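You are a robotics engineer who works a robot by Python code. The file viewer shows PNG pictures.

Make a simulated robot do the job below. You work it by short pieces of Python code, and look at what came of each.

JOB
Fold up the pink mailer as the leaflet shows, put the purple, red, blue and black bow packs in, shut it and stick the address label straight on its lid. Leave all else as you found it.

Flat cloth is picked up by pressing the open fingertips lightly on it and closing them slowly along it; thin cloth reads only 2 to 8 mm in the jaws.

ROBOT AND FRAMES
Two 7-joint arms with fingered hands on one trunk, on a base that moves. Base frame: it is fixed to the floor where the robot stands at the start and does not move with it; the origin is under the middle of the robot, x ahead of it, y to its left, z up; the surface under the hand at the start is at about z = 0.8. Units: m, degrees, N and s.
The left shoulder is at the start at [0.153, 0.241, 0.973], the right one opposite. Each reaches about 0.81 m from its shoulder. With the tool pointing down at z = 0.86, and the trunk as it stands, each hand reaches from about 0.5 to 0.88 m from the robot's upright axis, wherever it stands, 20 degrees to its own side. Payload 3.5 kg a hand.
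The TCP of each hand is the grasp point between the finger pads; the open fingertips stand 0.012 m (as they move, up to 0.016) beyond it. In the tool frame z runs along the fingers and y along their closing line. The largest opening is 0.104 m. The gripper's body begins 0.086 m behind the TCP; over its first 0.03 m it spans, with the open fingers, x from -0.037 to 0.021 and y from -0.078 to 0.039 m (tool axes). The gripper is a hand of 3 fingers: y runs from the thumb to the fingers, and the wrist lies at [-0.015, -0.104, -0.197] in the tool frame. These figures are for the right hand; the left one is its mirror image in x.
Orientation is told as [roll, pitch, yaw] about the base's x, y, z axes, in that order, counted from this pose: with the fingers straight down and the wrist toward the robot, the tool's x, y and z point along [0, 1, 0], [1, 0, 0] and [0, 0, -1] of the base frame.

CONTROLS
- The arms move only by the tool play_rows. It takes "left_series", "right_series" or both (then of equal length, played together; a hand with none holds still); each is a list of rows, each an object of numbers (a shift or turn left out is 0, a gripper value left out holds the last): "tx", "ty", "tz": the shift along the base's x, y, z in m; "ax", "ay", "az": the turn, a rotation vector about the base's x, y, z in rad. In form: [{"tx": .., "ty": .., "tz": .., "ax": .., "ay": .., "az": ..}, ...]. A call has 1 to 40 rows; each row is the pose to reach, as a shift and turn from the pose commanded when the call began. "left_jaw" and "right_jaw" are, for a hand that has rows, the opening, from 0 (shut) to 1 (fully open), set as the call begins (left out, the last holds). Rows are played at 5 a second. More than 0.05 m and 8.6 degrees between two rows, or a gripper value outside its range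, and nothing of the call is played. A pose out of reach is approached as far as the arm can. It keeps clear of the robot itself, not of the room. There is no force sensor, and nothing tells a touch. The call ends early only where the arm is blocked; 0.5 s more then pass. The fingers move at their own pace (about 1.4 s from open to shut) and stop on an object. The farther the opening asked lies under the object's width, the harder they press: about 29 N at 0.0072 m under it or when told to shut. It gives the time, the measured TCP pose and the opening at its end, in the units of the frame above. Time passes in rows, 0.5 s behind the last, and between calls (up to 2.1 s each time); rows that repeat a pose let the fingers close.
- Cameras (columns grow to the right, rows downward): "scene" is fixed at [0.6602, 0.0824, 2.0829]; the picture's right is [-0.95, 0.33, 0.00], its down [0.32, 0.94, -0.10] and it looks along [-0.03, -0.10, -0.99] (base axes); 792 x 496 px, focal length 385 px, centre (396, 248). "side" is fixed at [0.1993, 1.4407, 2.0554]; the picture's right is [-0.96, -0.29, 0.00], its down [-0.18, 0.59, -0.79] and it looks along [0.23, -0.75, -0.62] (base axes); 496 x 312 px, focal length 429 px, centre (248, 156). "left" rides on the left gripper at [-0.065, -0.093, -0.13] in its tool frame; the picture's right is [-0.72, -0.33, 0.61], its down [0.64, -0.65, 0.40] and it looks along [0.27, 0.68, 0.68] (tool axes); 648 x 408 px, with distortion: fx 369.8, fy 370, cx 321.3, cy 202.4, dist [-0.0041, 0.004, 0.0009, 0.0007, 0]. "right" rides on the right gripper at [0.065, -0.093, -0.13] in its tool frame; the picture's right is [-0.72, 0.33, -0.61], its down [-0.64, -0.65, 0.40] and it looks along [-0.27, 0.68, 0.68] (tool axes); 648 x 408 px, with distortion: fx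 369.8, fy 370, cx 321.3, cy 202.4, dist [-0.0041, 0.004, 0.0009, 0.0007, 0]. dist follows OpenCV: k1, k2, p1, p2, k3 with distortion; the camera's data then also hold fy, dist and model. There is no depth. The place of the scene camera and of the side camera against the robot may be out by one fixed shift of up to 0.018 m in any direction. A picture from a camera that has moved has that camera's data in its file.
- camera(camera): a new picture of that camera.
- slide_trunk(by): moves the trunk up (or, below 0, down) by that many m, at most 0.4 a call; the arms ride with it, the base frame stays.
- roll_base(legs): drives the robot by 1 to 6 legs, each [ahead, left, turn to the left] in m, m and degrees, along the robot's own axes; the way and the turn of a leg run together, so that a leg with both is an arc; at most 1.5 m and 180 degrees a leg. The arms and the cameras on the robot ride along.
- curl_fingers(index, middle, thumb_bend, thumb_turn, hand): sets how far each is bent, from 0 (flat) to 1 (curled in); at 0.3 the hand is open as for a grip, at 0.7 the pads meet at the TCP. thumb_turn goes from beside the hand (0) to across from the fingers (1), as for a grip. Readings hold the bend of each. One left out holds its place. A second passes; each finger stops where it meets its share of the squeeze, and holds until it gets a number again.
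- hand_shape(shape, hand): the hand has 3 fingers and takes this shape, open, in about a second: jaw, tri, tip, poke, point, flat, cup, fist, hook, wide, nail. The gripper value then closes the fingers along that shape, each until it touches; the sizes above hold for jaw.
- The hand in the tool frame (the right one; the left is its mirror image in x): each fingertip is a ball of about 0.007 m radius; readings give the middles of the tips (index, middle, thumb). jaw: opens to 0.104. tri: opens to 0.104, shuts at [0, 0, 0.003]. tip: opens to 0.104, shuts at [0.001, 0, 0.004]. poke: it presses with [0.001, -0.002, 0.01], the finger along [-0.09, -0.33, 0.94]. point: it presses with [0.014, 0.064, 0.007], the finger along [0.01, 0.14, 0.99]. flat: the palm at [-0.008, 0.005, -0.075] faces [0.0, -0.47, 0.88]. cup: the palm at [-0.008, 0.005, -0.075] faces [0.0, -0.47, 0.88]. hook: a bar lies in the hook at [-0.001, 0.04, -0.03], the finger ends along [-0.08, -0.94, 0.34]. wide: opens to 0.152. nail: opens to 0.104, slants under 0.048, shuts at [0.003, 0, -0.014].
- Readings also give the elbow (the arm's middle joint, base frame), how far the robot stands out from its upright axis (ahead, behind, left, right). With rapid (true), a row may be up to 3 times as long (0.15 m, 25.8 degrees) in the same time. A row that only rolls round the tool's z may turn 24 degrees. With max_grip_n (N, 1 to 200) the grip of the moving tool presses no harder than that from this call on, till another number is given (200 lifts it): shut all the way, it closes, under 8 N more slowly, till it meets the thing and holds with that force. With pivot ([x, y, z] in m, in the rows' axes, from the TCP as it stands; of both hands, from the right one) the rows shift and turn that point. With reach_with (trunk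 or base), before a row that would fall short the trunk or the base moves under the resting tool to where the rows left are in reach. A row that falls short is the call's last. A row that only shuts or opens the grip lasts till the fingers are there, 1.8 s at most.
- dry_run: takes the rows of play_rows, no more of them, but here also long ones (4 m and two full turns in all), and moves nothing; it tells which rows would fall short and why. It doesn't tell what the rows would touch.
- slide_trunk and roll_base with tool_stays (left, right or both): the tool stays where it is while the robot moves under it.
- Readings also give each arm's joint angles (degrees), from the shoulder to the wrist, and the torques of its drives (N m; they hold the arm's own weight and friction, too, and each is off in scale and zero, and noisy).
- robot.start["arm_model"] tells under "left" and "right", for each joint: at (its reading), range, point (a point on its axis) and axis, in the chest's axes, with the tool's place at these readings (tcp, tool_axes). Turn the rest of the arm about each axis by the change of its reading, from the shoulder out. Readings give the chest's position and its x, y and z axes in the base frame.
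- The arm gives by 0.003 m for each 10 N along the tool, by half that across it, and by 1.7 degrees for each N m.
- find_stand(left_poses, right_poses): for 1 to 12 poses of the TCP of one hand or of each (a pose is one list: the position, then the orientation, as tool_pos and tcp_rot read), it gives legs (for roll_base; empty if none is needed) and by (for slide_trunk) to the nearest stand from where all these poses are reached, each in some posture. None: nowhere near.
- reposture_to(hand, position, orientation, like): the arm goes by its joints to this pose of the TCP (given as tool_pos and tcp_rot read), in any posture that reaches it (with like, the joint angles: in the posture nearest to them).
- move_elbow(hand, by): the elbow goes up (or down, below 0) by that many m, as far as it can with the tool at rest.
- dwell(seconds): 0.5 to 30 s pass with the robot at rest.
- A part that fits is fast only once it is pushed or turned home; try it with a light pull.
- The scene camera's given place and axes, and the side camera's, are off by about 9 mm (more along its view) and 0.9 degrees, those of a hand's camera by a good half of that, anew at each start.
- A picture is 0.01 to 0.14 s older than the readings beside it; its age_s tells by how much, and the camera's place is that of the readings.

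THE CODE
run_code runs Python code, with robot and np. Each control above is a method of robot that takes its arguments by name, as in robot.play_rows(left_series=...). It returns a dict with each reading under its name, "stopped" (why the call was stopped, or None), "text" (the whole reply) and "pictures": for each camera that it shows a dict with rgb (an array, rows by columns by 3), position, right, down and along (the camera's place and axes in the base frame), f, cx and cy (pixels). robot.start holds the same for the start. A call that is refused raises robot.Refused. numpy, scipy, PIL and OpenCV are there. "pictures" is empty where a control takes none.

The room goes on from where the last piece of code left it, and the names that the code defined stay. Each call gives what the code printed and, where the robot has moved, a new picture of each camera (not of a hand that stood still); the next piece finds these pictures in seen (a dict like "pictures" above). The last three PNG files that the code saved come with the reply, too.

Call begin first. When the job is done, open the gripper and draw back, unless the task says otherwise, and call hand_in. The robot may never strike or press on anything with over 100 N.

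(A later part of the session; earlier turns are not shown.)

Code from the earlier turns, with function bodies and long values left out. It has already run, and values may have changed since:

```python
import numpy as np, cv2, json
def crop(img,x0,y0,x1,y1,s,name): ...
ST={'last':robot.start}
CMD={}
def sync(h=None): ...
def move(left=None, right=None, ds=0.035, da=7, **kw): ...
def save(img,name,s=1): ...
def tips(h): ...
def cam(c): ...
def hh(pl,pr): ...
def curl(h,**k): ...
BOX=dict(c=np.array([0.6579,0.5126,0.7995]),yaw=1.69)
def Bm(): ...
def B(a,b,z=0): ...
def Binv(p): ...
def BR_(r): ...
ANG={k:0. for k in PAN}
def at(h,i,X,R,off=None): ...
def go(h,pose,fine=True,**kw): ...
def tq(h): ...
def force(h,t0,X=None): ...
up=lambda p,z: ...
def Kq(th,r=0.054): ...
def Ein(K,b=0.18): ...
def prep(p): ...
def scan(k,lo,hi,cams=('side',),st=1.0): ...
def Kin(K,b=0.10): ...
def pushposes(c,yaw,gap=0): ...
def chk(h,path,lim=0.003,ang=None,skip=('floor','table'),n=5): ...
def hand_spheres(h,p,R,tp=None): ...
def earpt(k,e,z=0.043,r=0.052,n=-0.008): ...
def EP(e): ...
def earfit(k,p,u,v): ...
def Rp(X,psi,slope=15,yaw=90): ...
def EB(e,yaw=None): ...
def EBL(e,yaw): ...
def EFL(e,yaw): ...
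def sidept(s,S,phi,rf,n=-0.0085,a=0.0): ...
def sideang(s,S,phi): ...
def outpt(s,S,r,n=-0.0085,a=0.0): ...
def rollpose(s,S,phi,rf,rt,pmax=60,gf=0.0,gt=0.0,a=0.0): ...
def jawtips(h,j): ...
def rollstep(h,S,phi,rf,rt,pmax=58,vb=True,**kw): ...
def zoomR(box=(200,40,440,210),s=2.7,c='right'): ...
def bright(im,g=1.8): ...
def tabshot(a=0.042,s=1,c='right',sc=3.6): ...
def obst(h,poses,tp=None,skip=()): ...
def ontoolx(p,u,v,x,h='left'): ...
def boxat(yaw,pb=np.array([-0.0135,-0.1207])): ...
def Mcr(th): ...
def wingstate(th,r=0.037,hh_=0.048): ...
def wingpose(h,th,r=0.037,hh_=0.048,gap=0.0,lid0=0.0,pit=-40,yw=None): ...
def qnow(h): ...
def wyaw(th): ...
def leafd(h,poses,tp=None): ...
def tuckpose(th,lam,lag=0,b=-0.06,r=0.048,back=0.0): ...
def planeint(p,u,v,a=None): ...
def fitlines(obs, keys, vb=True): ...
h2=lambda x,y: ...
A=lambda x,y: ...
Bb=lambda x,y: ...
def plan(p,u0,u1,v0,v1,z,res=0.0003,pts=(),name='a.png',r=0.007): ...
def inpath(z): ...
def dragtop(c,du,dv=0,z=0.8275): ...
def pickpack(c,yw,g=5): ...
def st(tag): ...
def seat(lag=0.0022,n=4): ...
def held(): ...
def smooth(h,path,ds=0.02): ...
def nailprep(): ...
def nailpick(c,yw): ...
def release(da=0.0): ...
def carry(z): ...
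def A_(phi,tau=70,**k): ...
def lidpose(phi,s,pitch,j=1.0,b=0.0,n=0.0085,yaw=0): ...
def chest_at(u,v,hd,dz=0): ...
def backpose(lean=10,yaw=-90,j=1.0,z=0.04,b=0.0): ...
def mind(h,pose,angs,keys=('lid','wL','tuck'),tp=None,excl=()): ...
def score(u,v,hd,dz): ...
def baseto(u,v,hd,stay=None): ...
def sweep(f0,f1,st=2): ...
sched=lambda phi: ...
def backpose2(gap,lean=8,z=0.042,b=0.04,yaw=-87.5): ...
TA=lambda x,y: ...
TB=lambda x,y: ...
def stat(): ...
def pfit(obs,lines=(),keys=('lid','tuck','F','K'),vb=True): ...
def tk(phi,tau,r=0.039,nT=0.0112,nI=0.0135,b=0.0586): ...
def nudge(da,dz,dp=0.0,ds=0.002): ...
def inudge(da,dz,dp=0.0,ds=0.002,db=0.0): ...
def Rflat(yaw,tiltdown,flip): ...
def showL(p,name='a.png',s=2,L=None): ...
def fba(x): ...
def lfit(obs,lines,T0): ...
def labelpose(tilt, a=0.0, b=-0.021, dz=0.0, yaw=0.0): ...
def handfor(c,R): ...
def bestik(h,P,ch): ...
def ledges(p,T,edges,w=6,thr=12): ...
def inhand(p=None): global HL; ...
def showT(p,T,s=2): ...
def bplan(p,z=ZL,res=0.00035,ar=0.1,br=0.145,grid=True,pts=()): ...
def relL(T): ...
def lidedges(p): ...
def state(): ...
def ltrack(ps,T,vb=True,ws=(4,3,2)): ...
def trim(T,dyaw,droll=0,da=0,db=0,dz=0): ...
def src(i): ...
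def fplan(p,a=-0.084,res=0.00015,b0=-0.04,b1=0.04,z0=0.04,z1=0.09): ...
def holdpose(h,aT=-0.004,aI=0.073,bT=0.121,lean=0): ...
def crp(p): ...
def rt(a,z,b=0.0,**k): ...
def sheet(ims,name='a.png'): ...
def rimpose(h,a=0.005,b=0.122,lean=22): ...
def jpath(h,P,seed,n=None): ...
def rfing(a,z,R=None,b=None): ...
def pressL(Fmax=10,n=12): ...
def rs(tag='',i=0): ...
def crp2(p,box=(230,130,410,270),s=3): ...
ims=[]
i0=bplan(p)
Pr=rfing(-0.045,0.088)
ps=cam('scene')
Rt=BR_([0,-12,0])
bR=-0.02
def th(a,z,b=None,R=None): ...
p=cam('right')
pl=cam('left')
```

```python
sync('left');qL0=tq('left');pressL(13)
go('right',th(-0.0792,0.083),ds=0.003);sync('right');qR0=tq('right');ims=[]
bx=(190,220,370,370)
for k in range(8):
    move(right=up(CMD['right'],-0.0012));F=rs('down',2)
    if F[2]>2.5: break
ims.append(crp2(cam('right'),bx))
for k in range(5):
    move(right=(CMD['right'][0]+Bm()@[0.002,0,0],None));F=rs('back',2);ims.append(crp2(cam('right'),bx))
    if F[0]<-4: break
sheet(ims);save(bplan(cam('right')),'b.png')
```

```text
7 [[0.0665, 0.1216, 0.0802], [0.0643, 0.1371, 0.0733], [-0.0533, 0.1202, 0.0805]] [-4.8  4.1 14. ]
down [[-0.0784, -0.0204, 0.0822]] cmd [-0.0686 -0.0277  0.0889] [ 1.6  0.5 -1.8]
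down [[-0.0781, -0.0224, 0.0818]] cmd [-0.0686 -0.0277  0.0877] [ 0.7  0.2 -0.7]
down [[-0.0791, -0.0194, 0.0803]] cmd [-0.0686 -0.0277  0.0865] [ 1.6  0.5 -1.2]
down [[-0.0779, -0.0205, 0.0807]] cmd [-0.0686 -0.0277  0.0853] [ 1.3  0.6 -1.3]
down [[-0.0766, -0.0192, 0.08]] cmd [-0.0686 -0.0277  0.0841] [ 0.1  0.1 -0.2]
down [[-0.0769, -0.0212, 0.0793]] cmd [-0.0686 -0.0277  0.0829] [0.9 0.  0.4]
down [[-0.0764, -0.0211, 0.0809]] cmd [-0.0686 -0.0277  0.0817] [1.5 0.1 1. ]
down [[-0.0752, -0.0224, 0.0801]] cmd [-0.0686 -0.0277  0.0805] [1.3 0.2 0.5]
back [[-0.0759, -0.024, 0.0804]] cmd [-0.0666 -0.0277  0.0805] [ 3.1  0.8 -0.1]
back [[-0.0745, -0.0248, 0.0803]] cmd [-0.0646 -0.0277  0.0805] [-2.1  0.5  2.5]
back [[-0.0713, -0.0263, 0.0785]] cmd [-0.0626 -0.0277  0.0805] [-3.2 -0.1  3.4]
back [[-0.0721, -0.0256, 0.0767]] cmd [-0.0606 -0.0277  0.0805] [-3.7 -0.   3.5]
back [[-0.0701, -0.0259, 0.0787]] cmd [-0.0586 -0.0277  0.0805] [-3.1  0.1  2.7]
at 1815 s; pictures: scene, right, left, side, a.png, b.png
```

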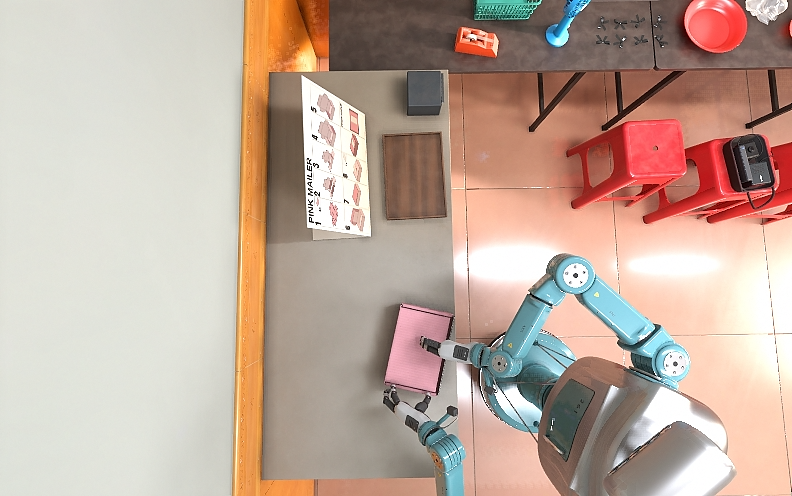

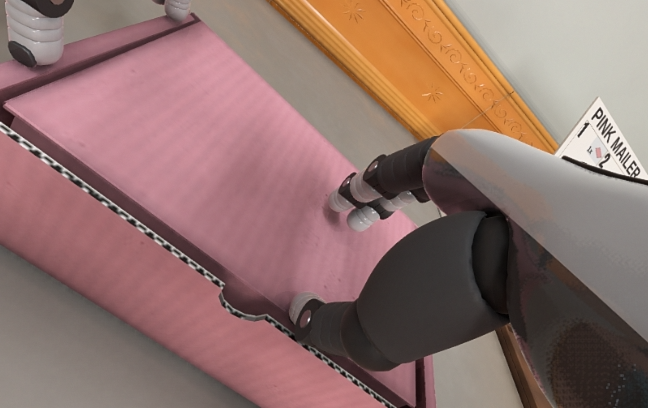

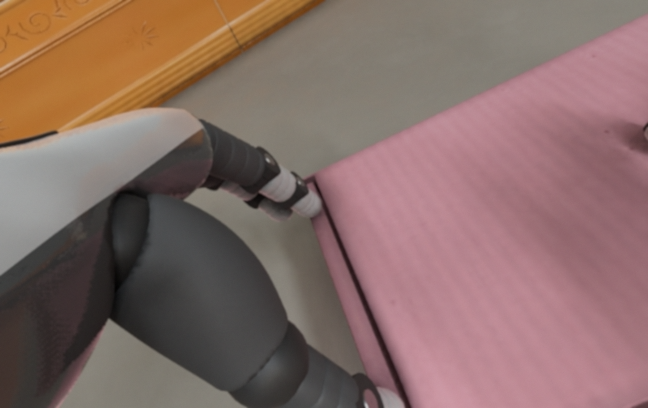

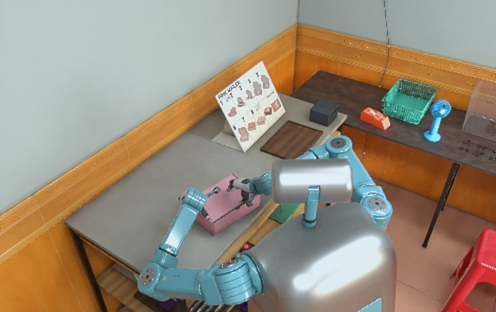

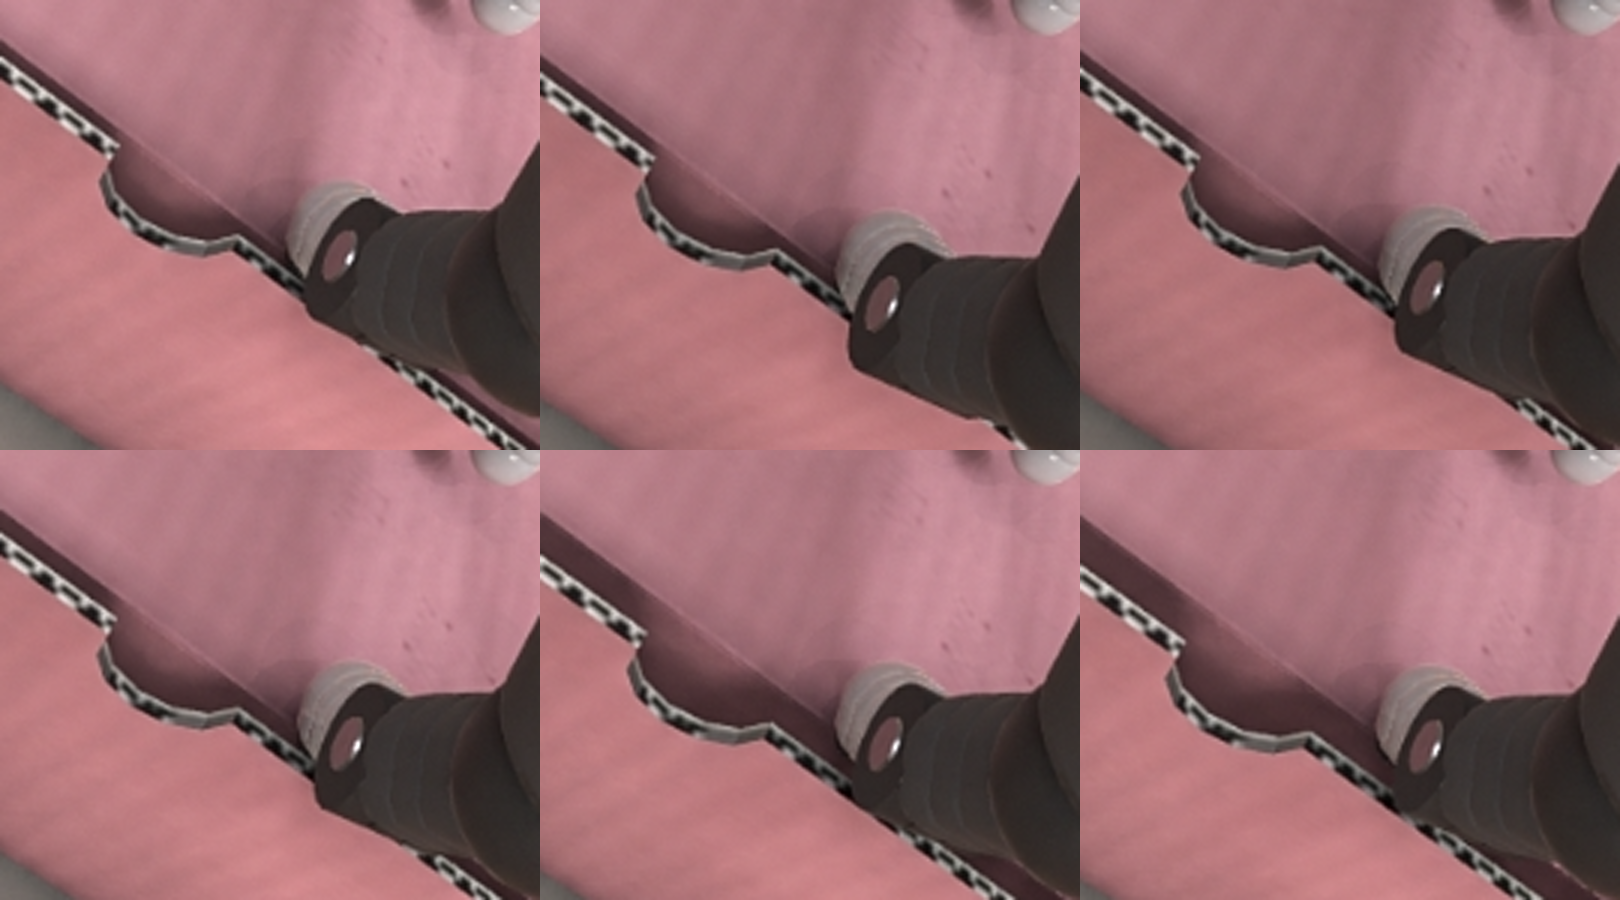

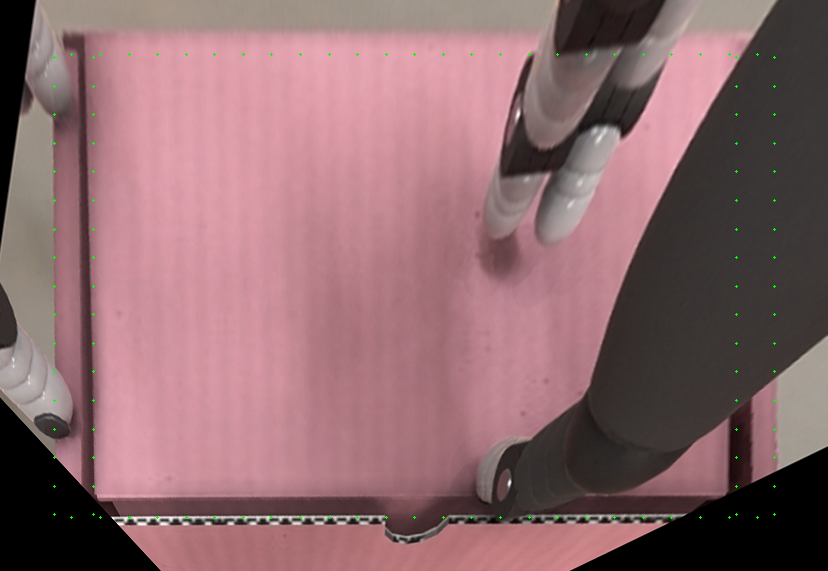

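```python
ims=[]
for k in range(2):
    move(right=(CMD['right'][0]+Bm()@[0.0015,0,0],None));F=rs('back',2);ims.append(crp2(cam('right'),bx))
for k in range(4):
    move(right=(CMD['right'][0]+Bm()@[0.0005,0,0.002],None));F=rs('up',2);ims.append(crp2(cam('right'),bx))
sheet(ims);save(bplan(cam('right')),'b.png')
```

```text
back [[-0.069, -0.0255, 0.0785]] cmd [-0.0571 -0.0277  0.0805] [-3.5 -0.5  4.1]
back [[-0.0678, -0.0252, 0.0781]] cmd [-0.0556 -0.0277  0.0805] [-3.  -0.7  2.7]
up [[-0.0671, -0.0261, 0.0791]] cmd [-0.0551 -0.0277  0.0825] [-1.1  0.3 -1.1]
up [[-0.062, -0.0246, 0.0824]] cmd [-0.0546 -0.0277  0.0845] [ 1.5  0.5 -2. ]
up [[-0.0623, -0.0243, 0.0864]] cmd [-0.0541 -0.0277  0.0865] [ 1.7  0.7 -1.8]
up [[-0.0615, -0.0242, 0.0883]] cmd [-0.0536 -0.0277  0.0885] [ 2.   0.8 -2.2]
at 1822 s; pictures: scene, right, side, a.png, b.png
```

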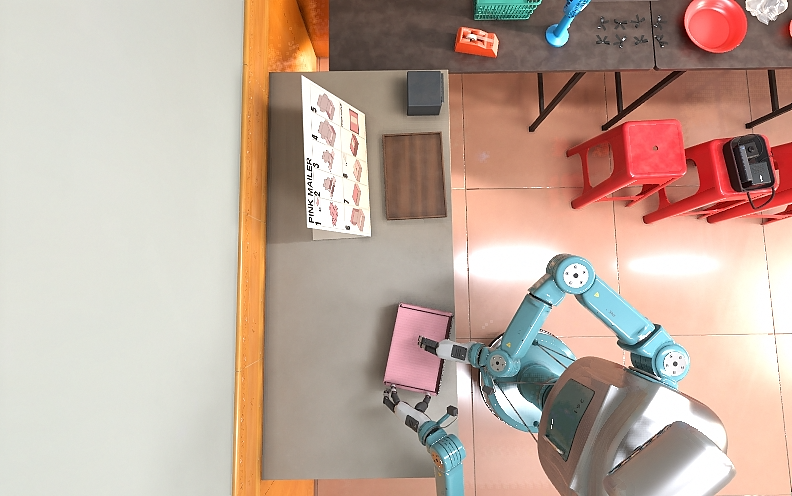

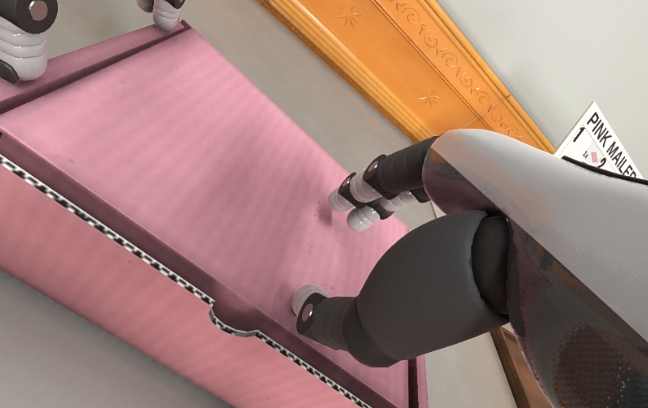

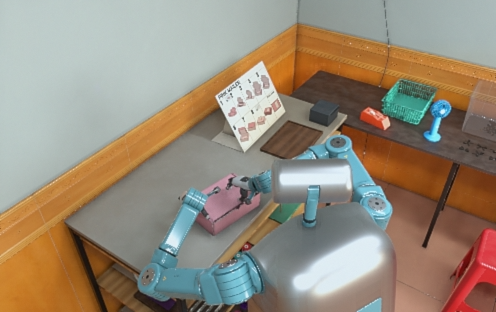

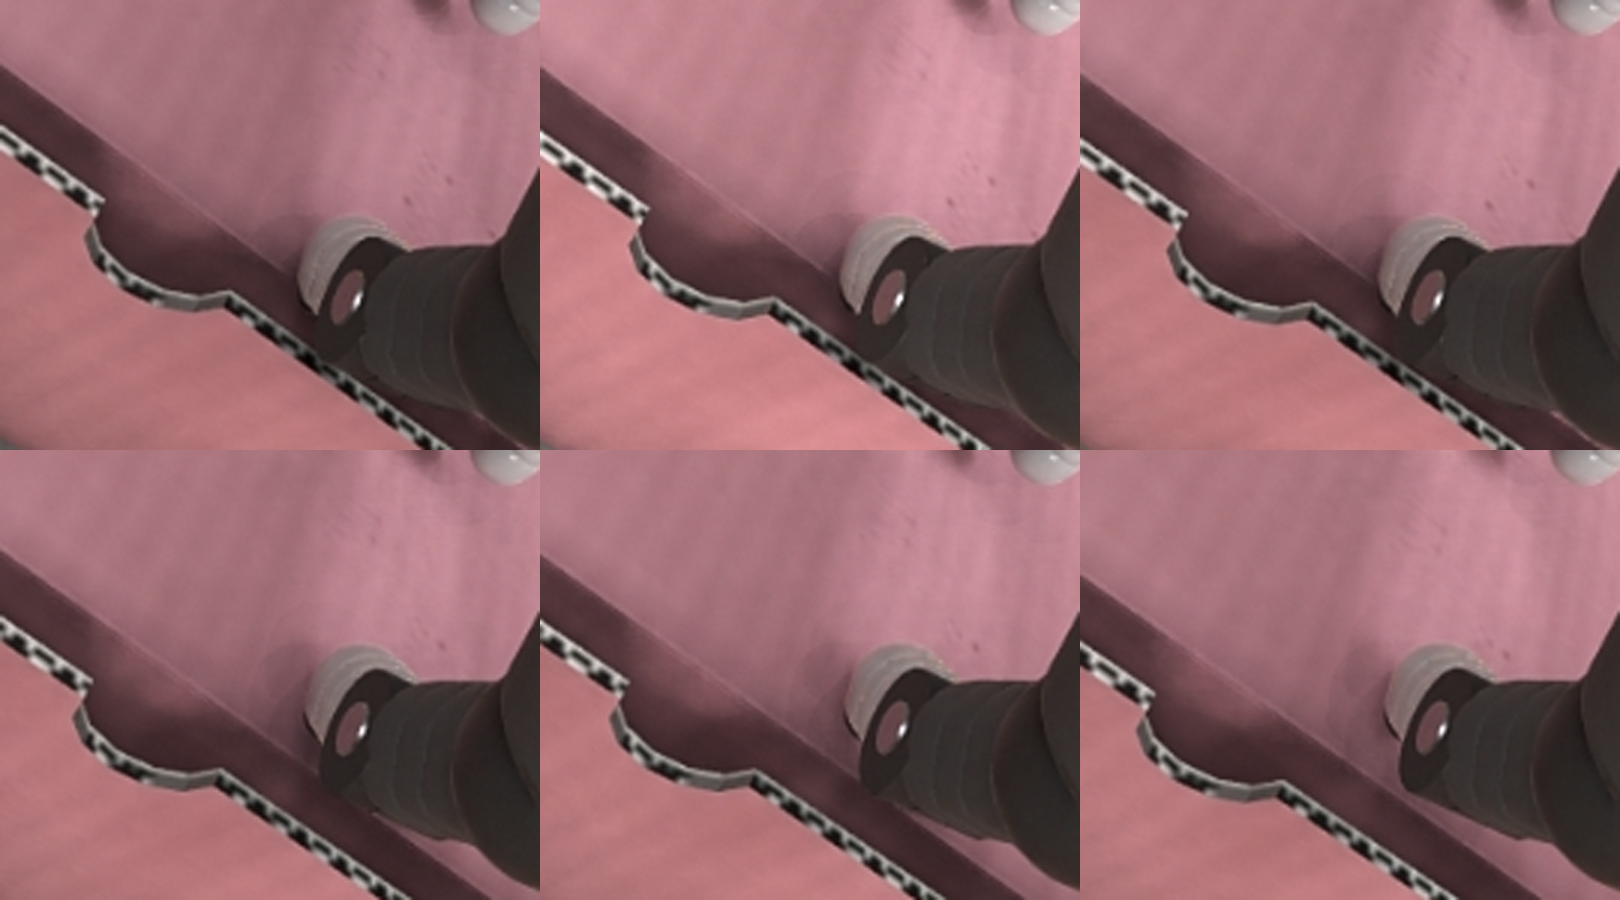

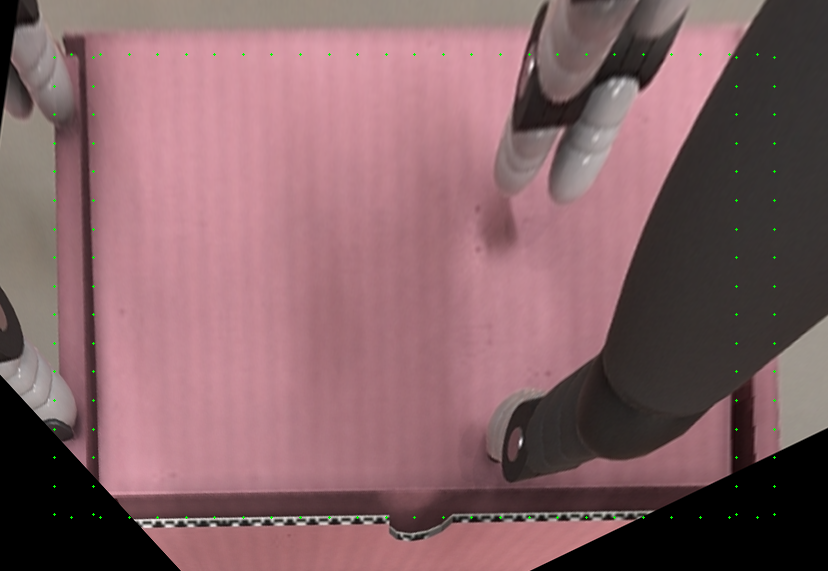

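```python
move(right=up(CMD['right'],0.008),ds=0.004);sync('right')
BOX['c']=BOX['c']+Bm()@[0.003,-0.001,0];BOX['yaw']=-11.7;ANG.update(F=86,K=85.5,lid=95.5)
Rt=BR_([0,-25,0]);bR=0.045
for P in (th(-0.078,0.09),th(-0.066,0.078),th(-0.066,0.11),th(-0.06,0.14)): print(round(hh(CMD['left'],P),3),end=' ')
print(chk('right',[th(-0.079,0.09)],lim=0.003))
go('right',th(-0.079,0.088),ds=0.015);curl('right',thumb_bend=0.68);go('right',th(-0.079,0.086),ds=0.015)
print([Binv(t).round(4) for t in tips('left')],[Binv(t).round(4) for t in tips('right')],force('left',qL0,tips('left')[[0,2]].mean(0)).round(1))
p=cam('right');pl=cam('left');save(np.hstack([bplan(p),bplan(pl)]),'b.png');save(p['rgb'],'a.png',2);save(bplan(cam('scene')),'c.png')
```

```text
0.027 0.034 0.019 0.016 right contacts {} | every row is in reach
True
[array([0.0588, 0.1206, 0.0805]), array([0.0655, 0.1371, 0.0754]), array([-0.0498,  0.1227,  0.0804])] [array([-0.0159,  0.0447,  0.1162]), array([-0.0157,  0.0276,  0.1141]), array([-0.079 ,  0.0447,  0.0851])] [ 1.   3.3 14.4]
at 1831 s; pictures: scene, right, side, b.png, a.png, c.png
```

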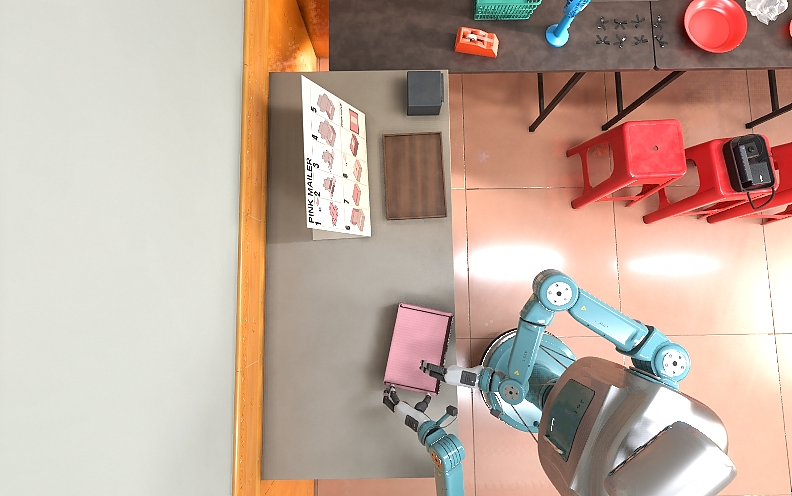

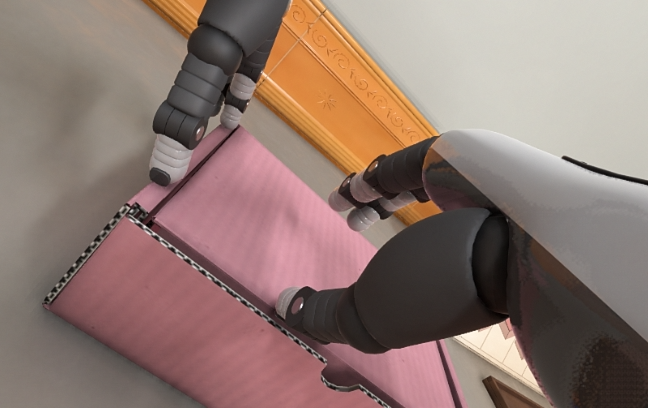

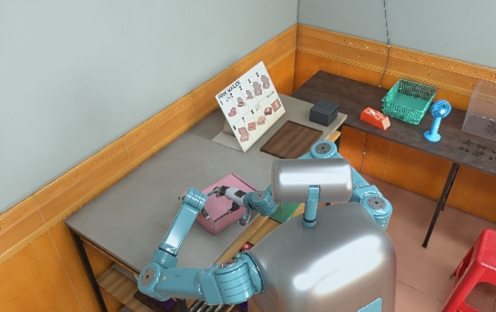

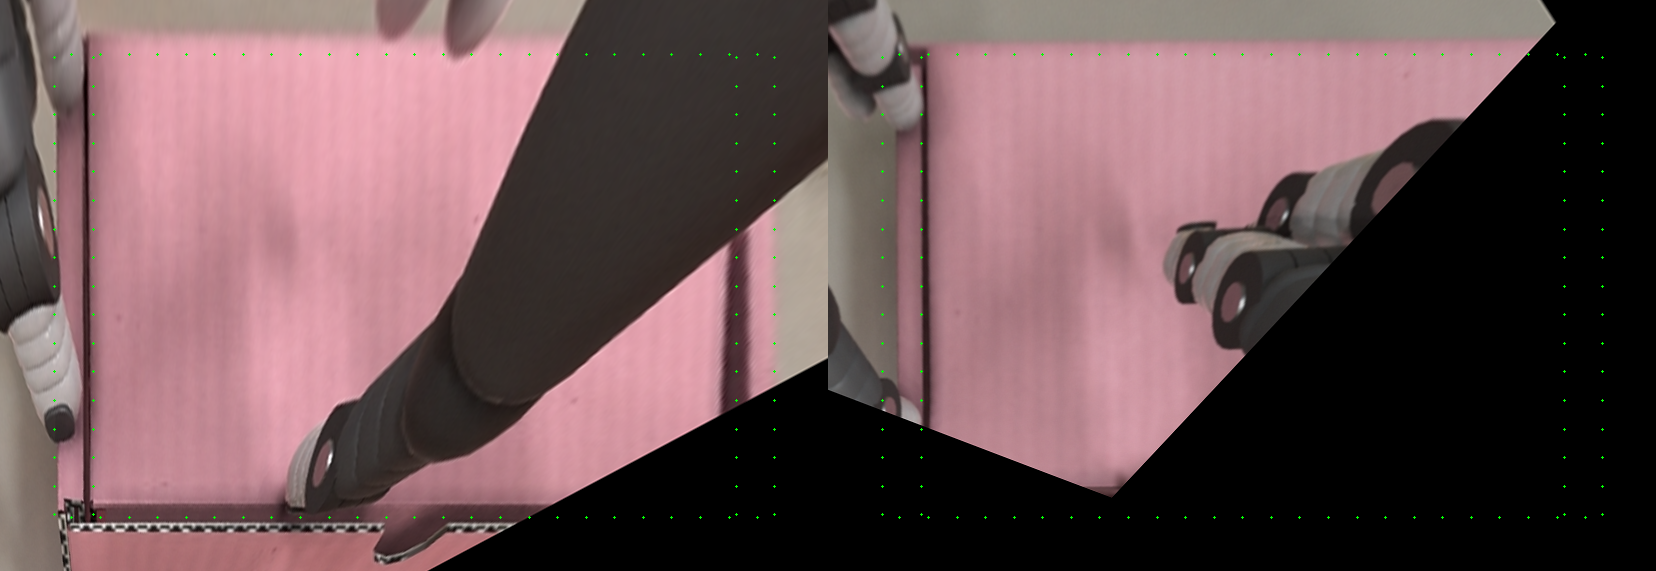

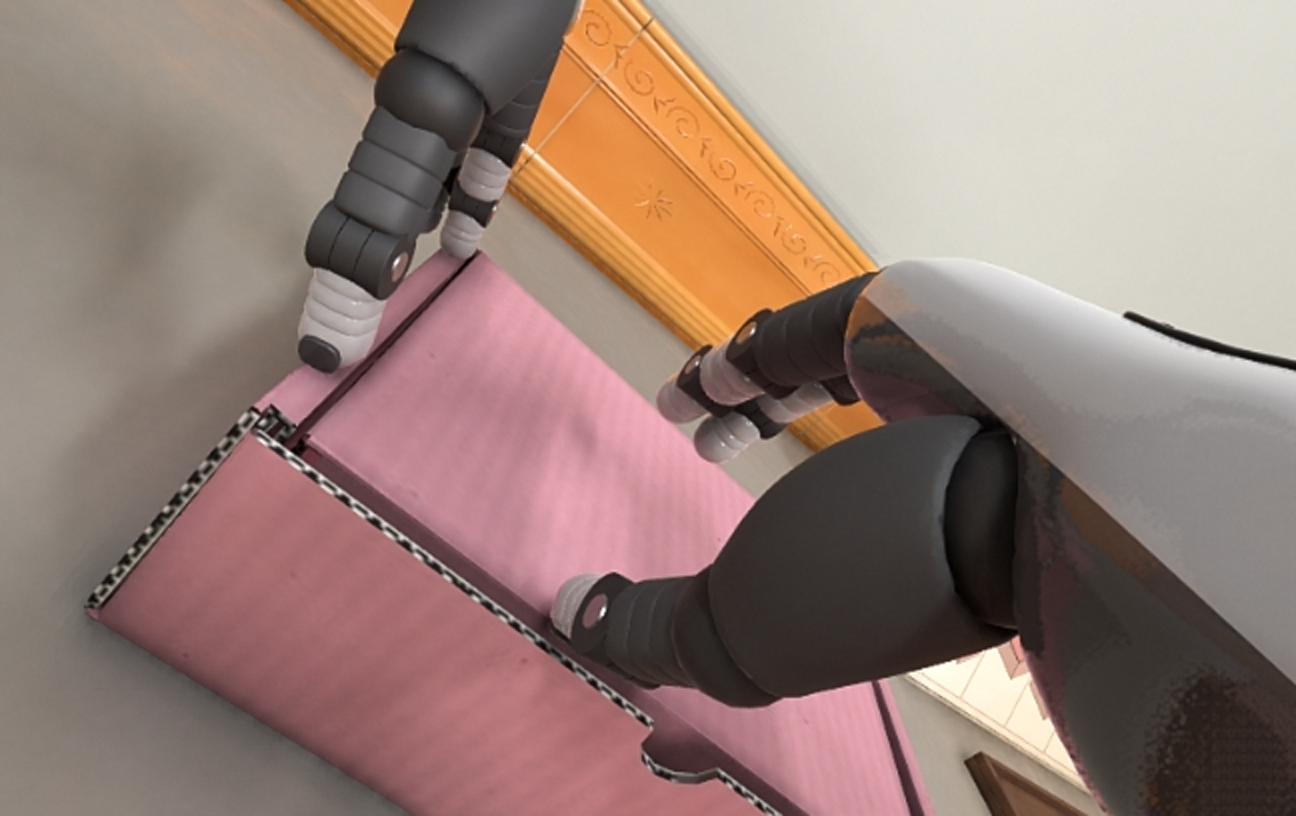

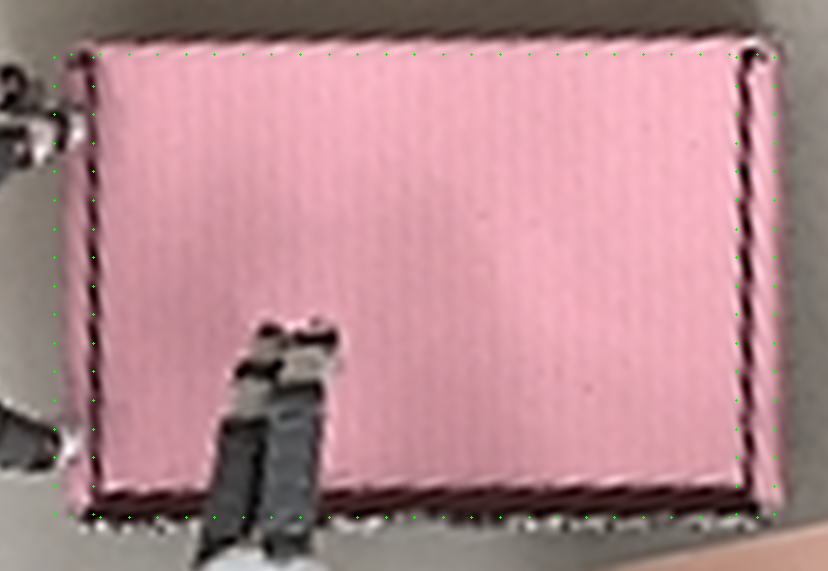

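```python
go('right',th(-0.0755,0.083),ds=0.003);sync('right');qR0=tq('right');ims=[];bx=(120,170,360,370)
for k in range(8):
    move(right=up(CMD['right'],-0.0012));F=rs('down',2)
    if F[2]>2.0: break
ims.append(crp2(cam('right'),bx,2.3))
for k in range(9):
    move(right=(CMD['right'][0]+Bm()@[0.0015,0,-0.0002],None));F=rs('back',2)
    if k%2==1: ims.append(crp2(cam('right'),bx,2.3))
    if F[0]<-6: break
ims.append(crp2(cam('right'),bx,2.3))
sheet(ims);save(np.hstack([bplan(cam('right')),bplan(cam('scene'))]),'b.png')
```

```text
down [[-0.0761, 0.0445, 0.08]] cmd [-0.0659  0.0394  0.0896] [-1.2 -0.7  1.3]
down [[-0.0758, 0.0432, 0.0789]] cmd [-0.0659  0.0394  0.0884] [-0.1  0.1 -0. ]
down [[-0.0763, 0.0431, 0.0786]] cmd [-0.0659  0.0394  0.0872] [-0.6 -0.1  1.5]
down [[-0.0722, 0.0432, 0.0812]] cmd [-0.0659  0.0394  0.086 ] [-1.  -0.4  0.6]
down [[-0.0721, 0.043, 0.0813]] cmd [-0.0659  0.0394  0.0848] [-0.1 -0.3  0.1]
down [[-0.0718, 0.0418, 0.0801]] cmd [-0.0659  0.0394  0.0836] [-1.6 -0.6  1.3]
down [[-0.0717, 0.0432, 0.0792]] cmd [-0.0659  0.0394  0.0824] [ 0.1 -0.2  0. ]
down [[-0.0714, 0.0427, 0.0807]] cmd [-0.0659  0.0394  0.0812] [ 0.1 -0.1  0.2]
back [[-0.0694, 0.0434, 0.0799]] cmd [-0.0644  0.0394  0.081 ] [-1.7 -0.2  1.9]
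back [[-0.0687, 0.042, 0.0802]] cmd [-0.0629  0.0394  0.0808] [-1.3 -0.6  2.1]
back [[-0.0669, 0.0432, 0.0794]] cmd [-0.0614  0.0394  0.0806] [-0.7 -0.6  1.6]
back [[-0.066, 0.0425, 0.0801]] cmd [-0.0599  0.0394  0.0804] [-1.9 -0.3  2. ]
back [[-0.0654, 0.0426, 0.0792]] cmd [-0.0584  0.0394  0.0802] [-0.8 -0.2  2.1]
back [[-0.063, 0.0408, 0.0792]] cmd [-0.0569  0.0394  0.08  ] [-3.2 -0.7  4. ]
back [[-0.0615, 0.0419, 0.079]] cmd [-0.0554  0.0394  0.0798] [-1.9 -0.8  3.3]
back [[-0.0587, 0.0423, 0.0779]] cmd [-0.0539  0.0394  0.0796] [-1.8 -0.7  3. ]
back [[-0.0574, 0.043, 0.0787]] cmd [-0.0524  0.0394  0.0794] [-3.7 -0.9  5. ]
at 1846 s; pictures: scene, right, side, a.png, b.png
```

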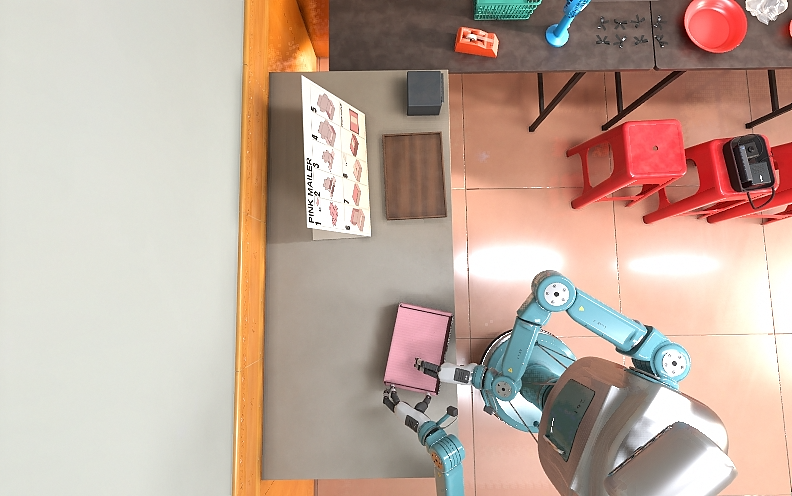

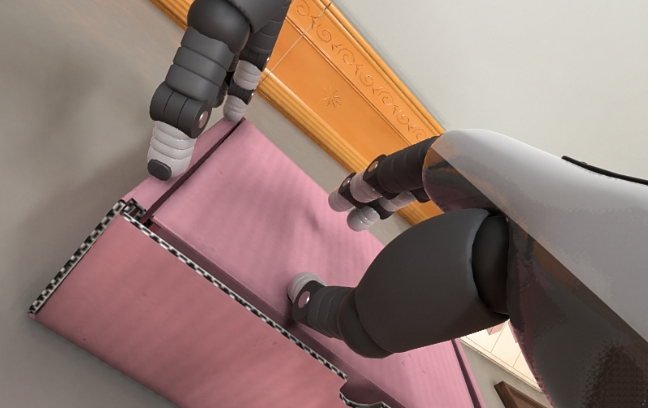

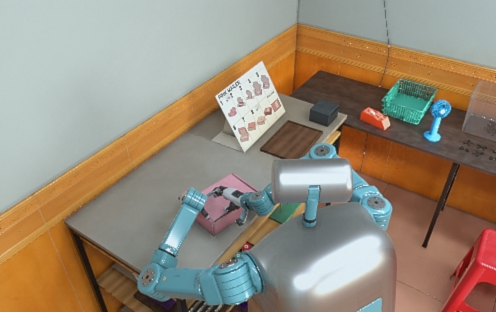

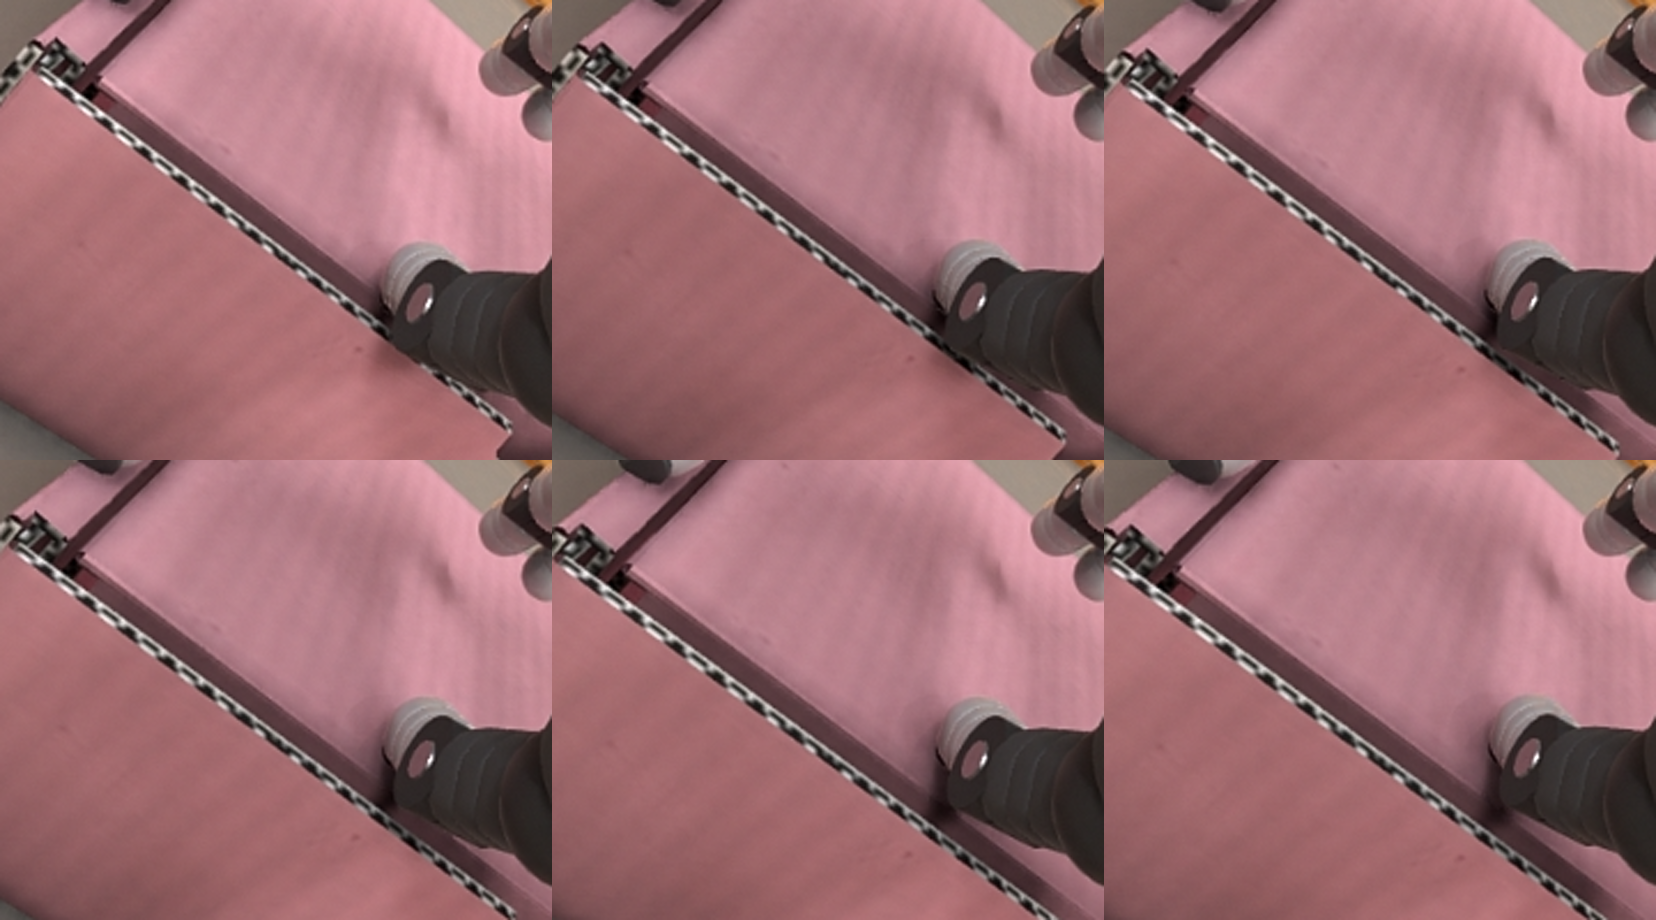

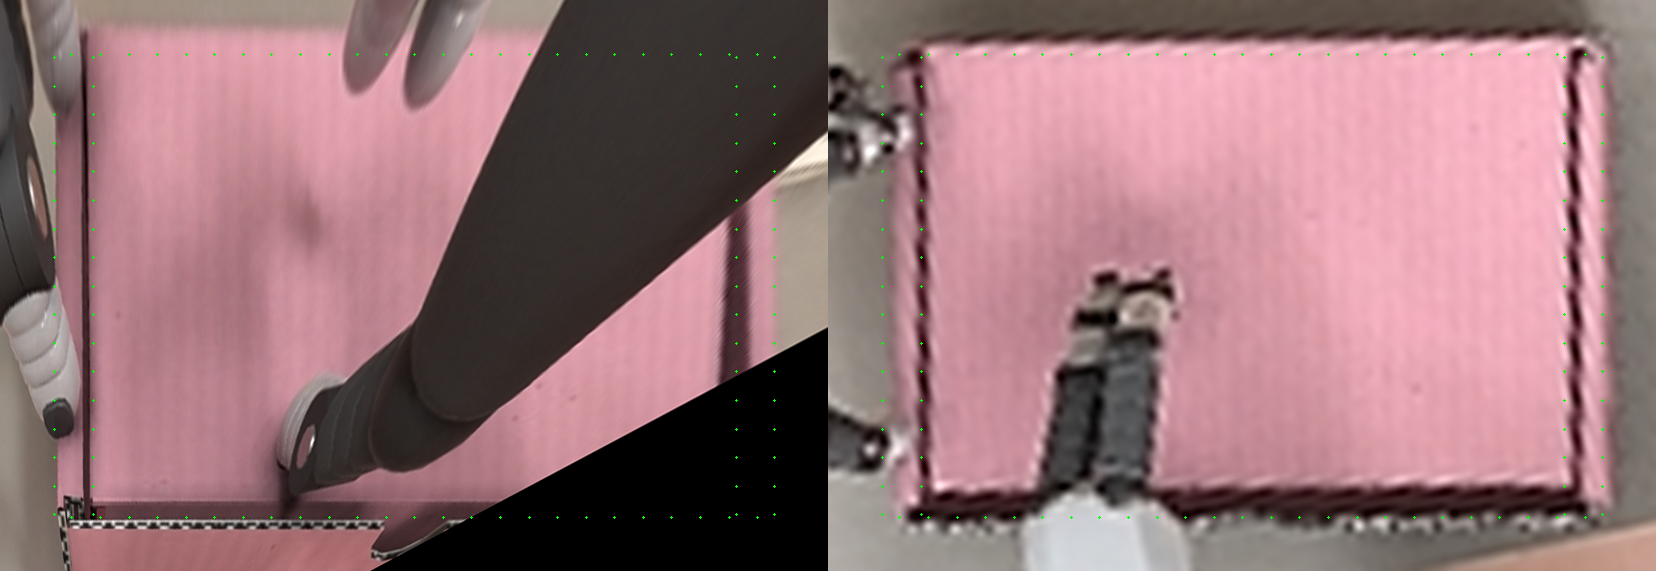

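```python
move(right=up(CMD['right'],0.014),ds=0.004);sync('right')
Rt=BR_([0,-6,0]);bR=0.03
curl('right',thumb_bend=0.5);curl('right',thumb_bend=0.68);print(ST['last']['right_fingertips'])
for P in (th(-0.078,0.09),th(-0.064,0.076),th(-0.064,0.10)): print(round(hh(CMD['left'],P),3),[Binv(P[0]+P[1]@t).round(3).tolist() for t in np.array(ST['last']['right_fingertips'])[:2]],end=' ')
```

```text
[[0.006, 0.0593, 0.002], [-0.0111, 0.0585, 0.0041], [0.0042, -0.0239, 0.0034]]
0.023 [[0.005, 0.032, 0.1], [0.004, 0.015, 0.098]] 0.012 [[0.019, 0.032, 0.086], [0.018, 0.015, 0.084]] 0.01 [[0.019, 0.032, 0.11], [0.018, 0.015, 0.108]]
at 1852 s; pictures: scene, right, side
```

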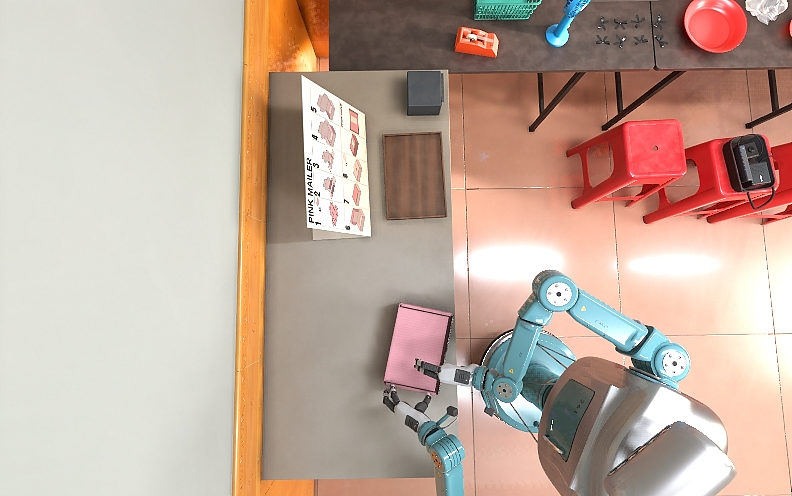

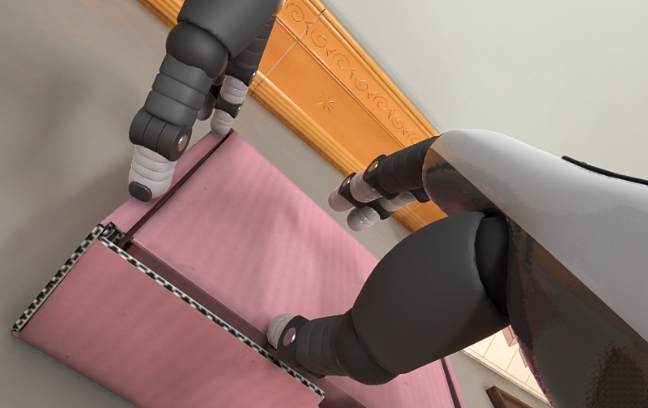

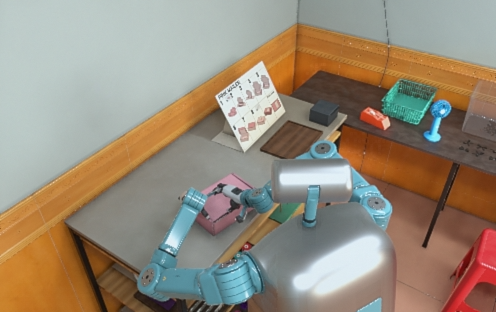

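```python
curl('right',thumb_bend=0.62);curl('right',thumb_bend=0.62);print(ST['last']['right_fingertips'])
Rt=BR_([0,-13,0]);bR=0.022
print([round(hh(CMD['left'],P),3) for P in (th(-0.078,0.09),th(-0.064,0.076),th(-0.064,0.10))])
go('right',[th(-0.078,0.092),th(-0.0775,0.083)],ds=0.008);sync('right');qR0=tq('right');ims=[];bx=(130,170,370,400)
for k in range(8):
    move(right=up(CMD['right'],-0.0012));F=rs('down',2)
    if k%2: ims.append(crp2(cam('right'),bx,2.3))
    if F[2]>2.5: break
ims.append(crp2(cam('right'),bx,2.3))
sheet(ims);save(np.hstack([bplan(cam('right')),bplan(cam('left'))]),'b.png')
```

```text
[[0.006, 0.0593, 0.002], [-0.0111, 0.0585, 0.0041], [0.0061, -0.0193, 0.0026]]
[np.float64(0.045), np.float64(0.036), np.float64(0.03)]
down [[-0.078, 0.022, 0.0808]] cmd [-0.0612  0.0163  0.0885] [-0.9 -0.2  0.8]
down [[-0.079, 0.022, 0.0806]] cmd [-0.0612  0.0163  0.0873] [-0.6 -0.3  1. ]
down [[-0.078, 0.0217, 0.0798]] cmd [-0.0612  0.0163  0.0861] [-0.8 -0.5  3. ]
at 1861 s; pictures: scene, right, side, a.png, b.png
```

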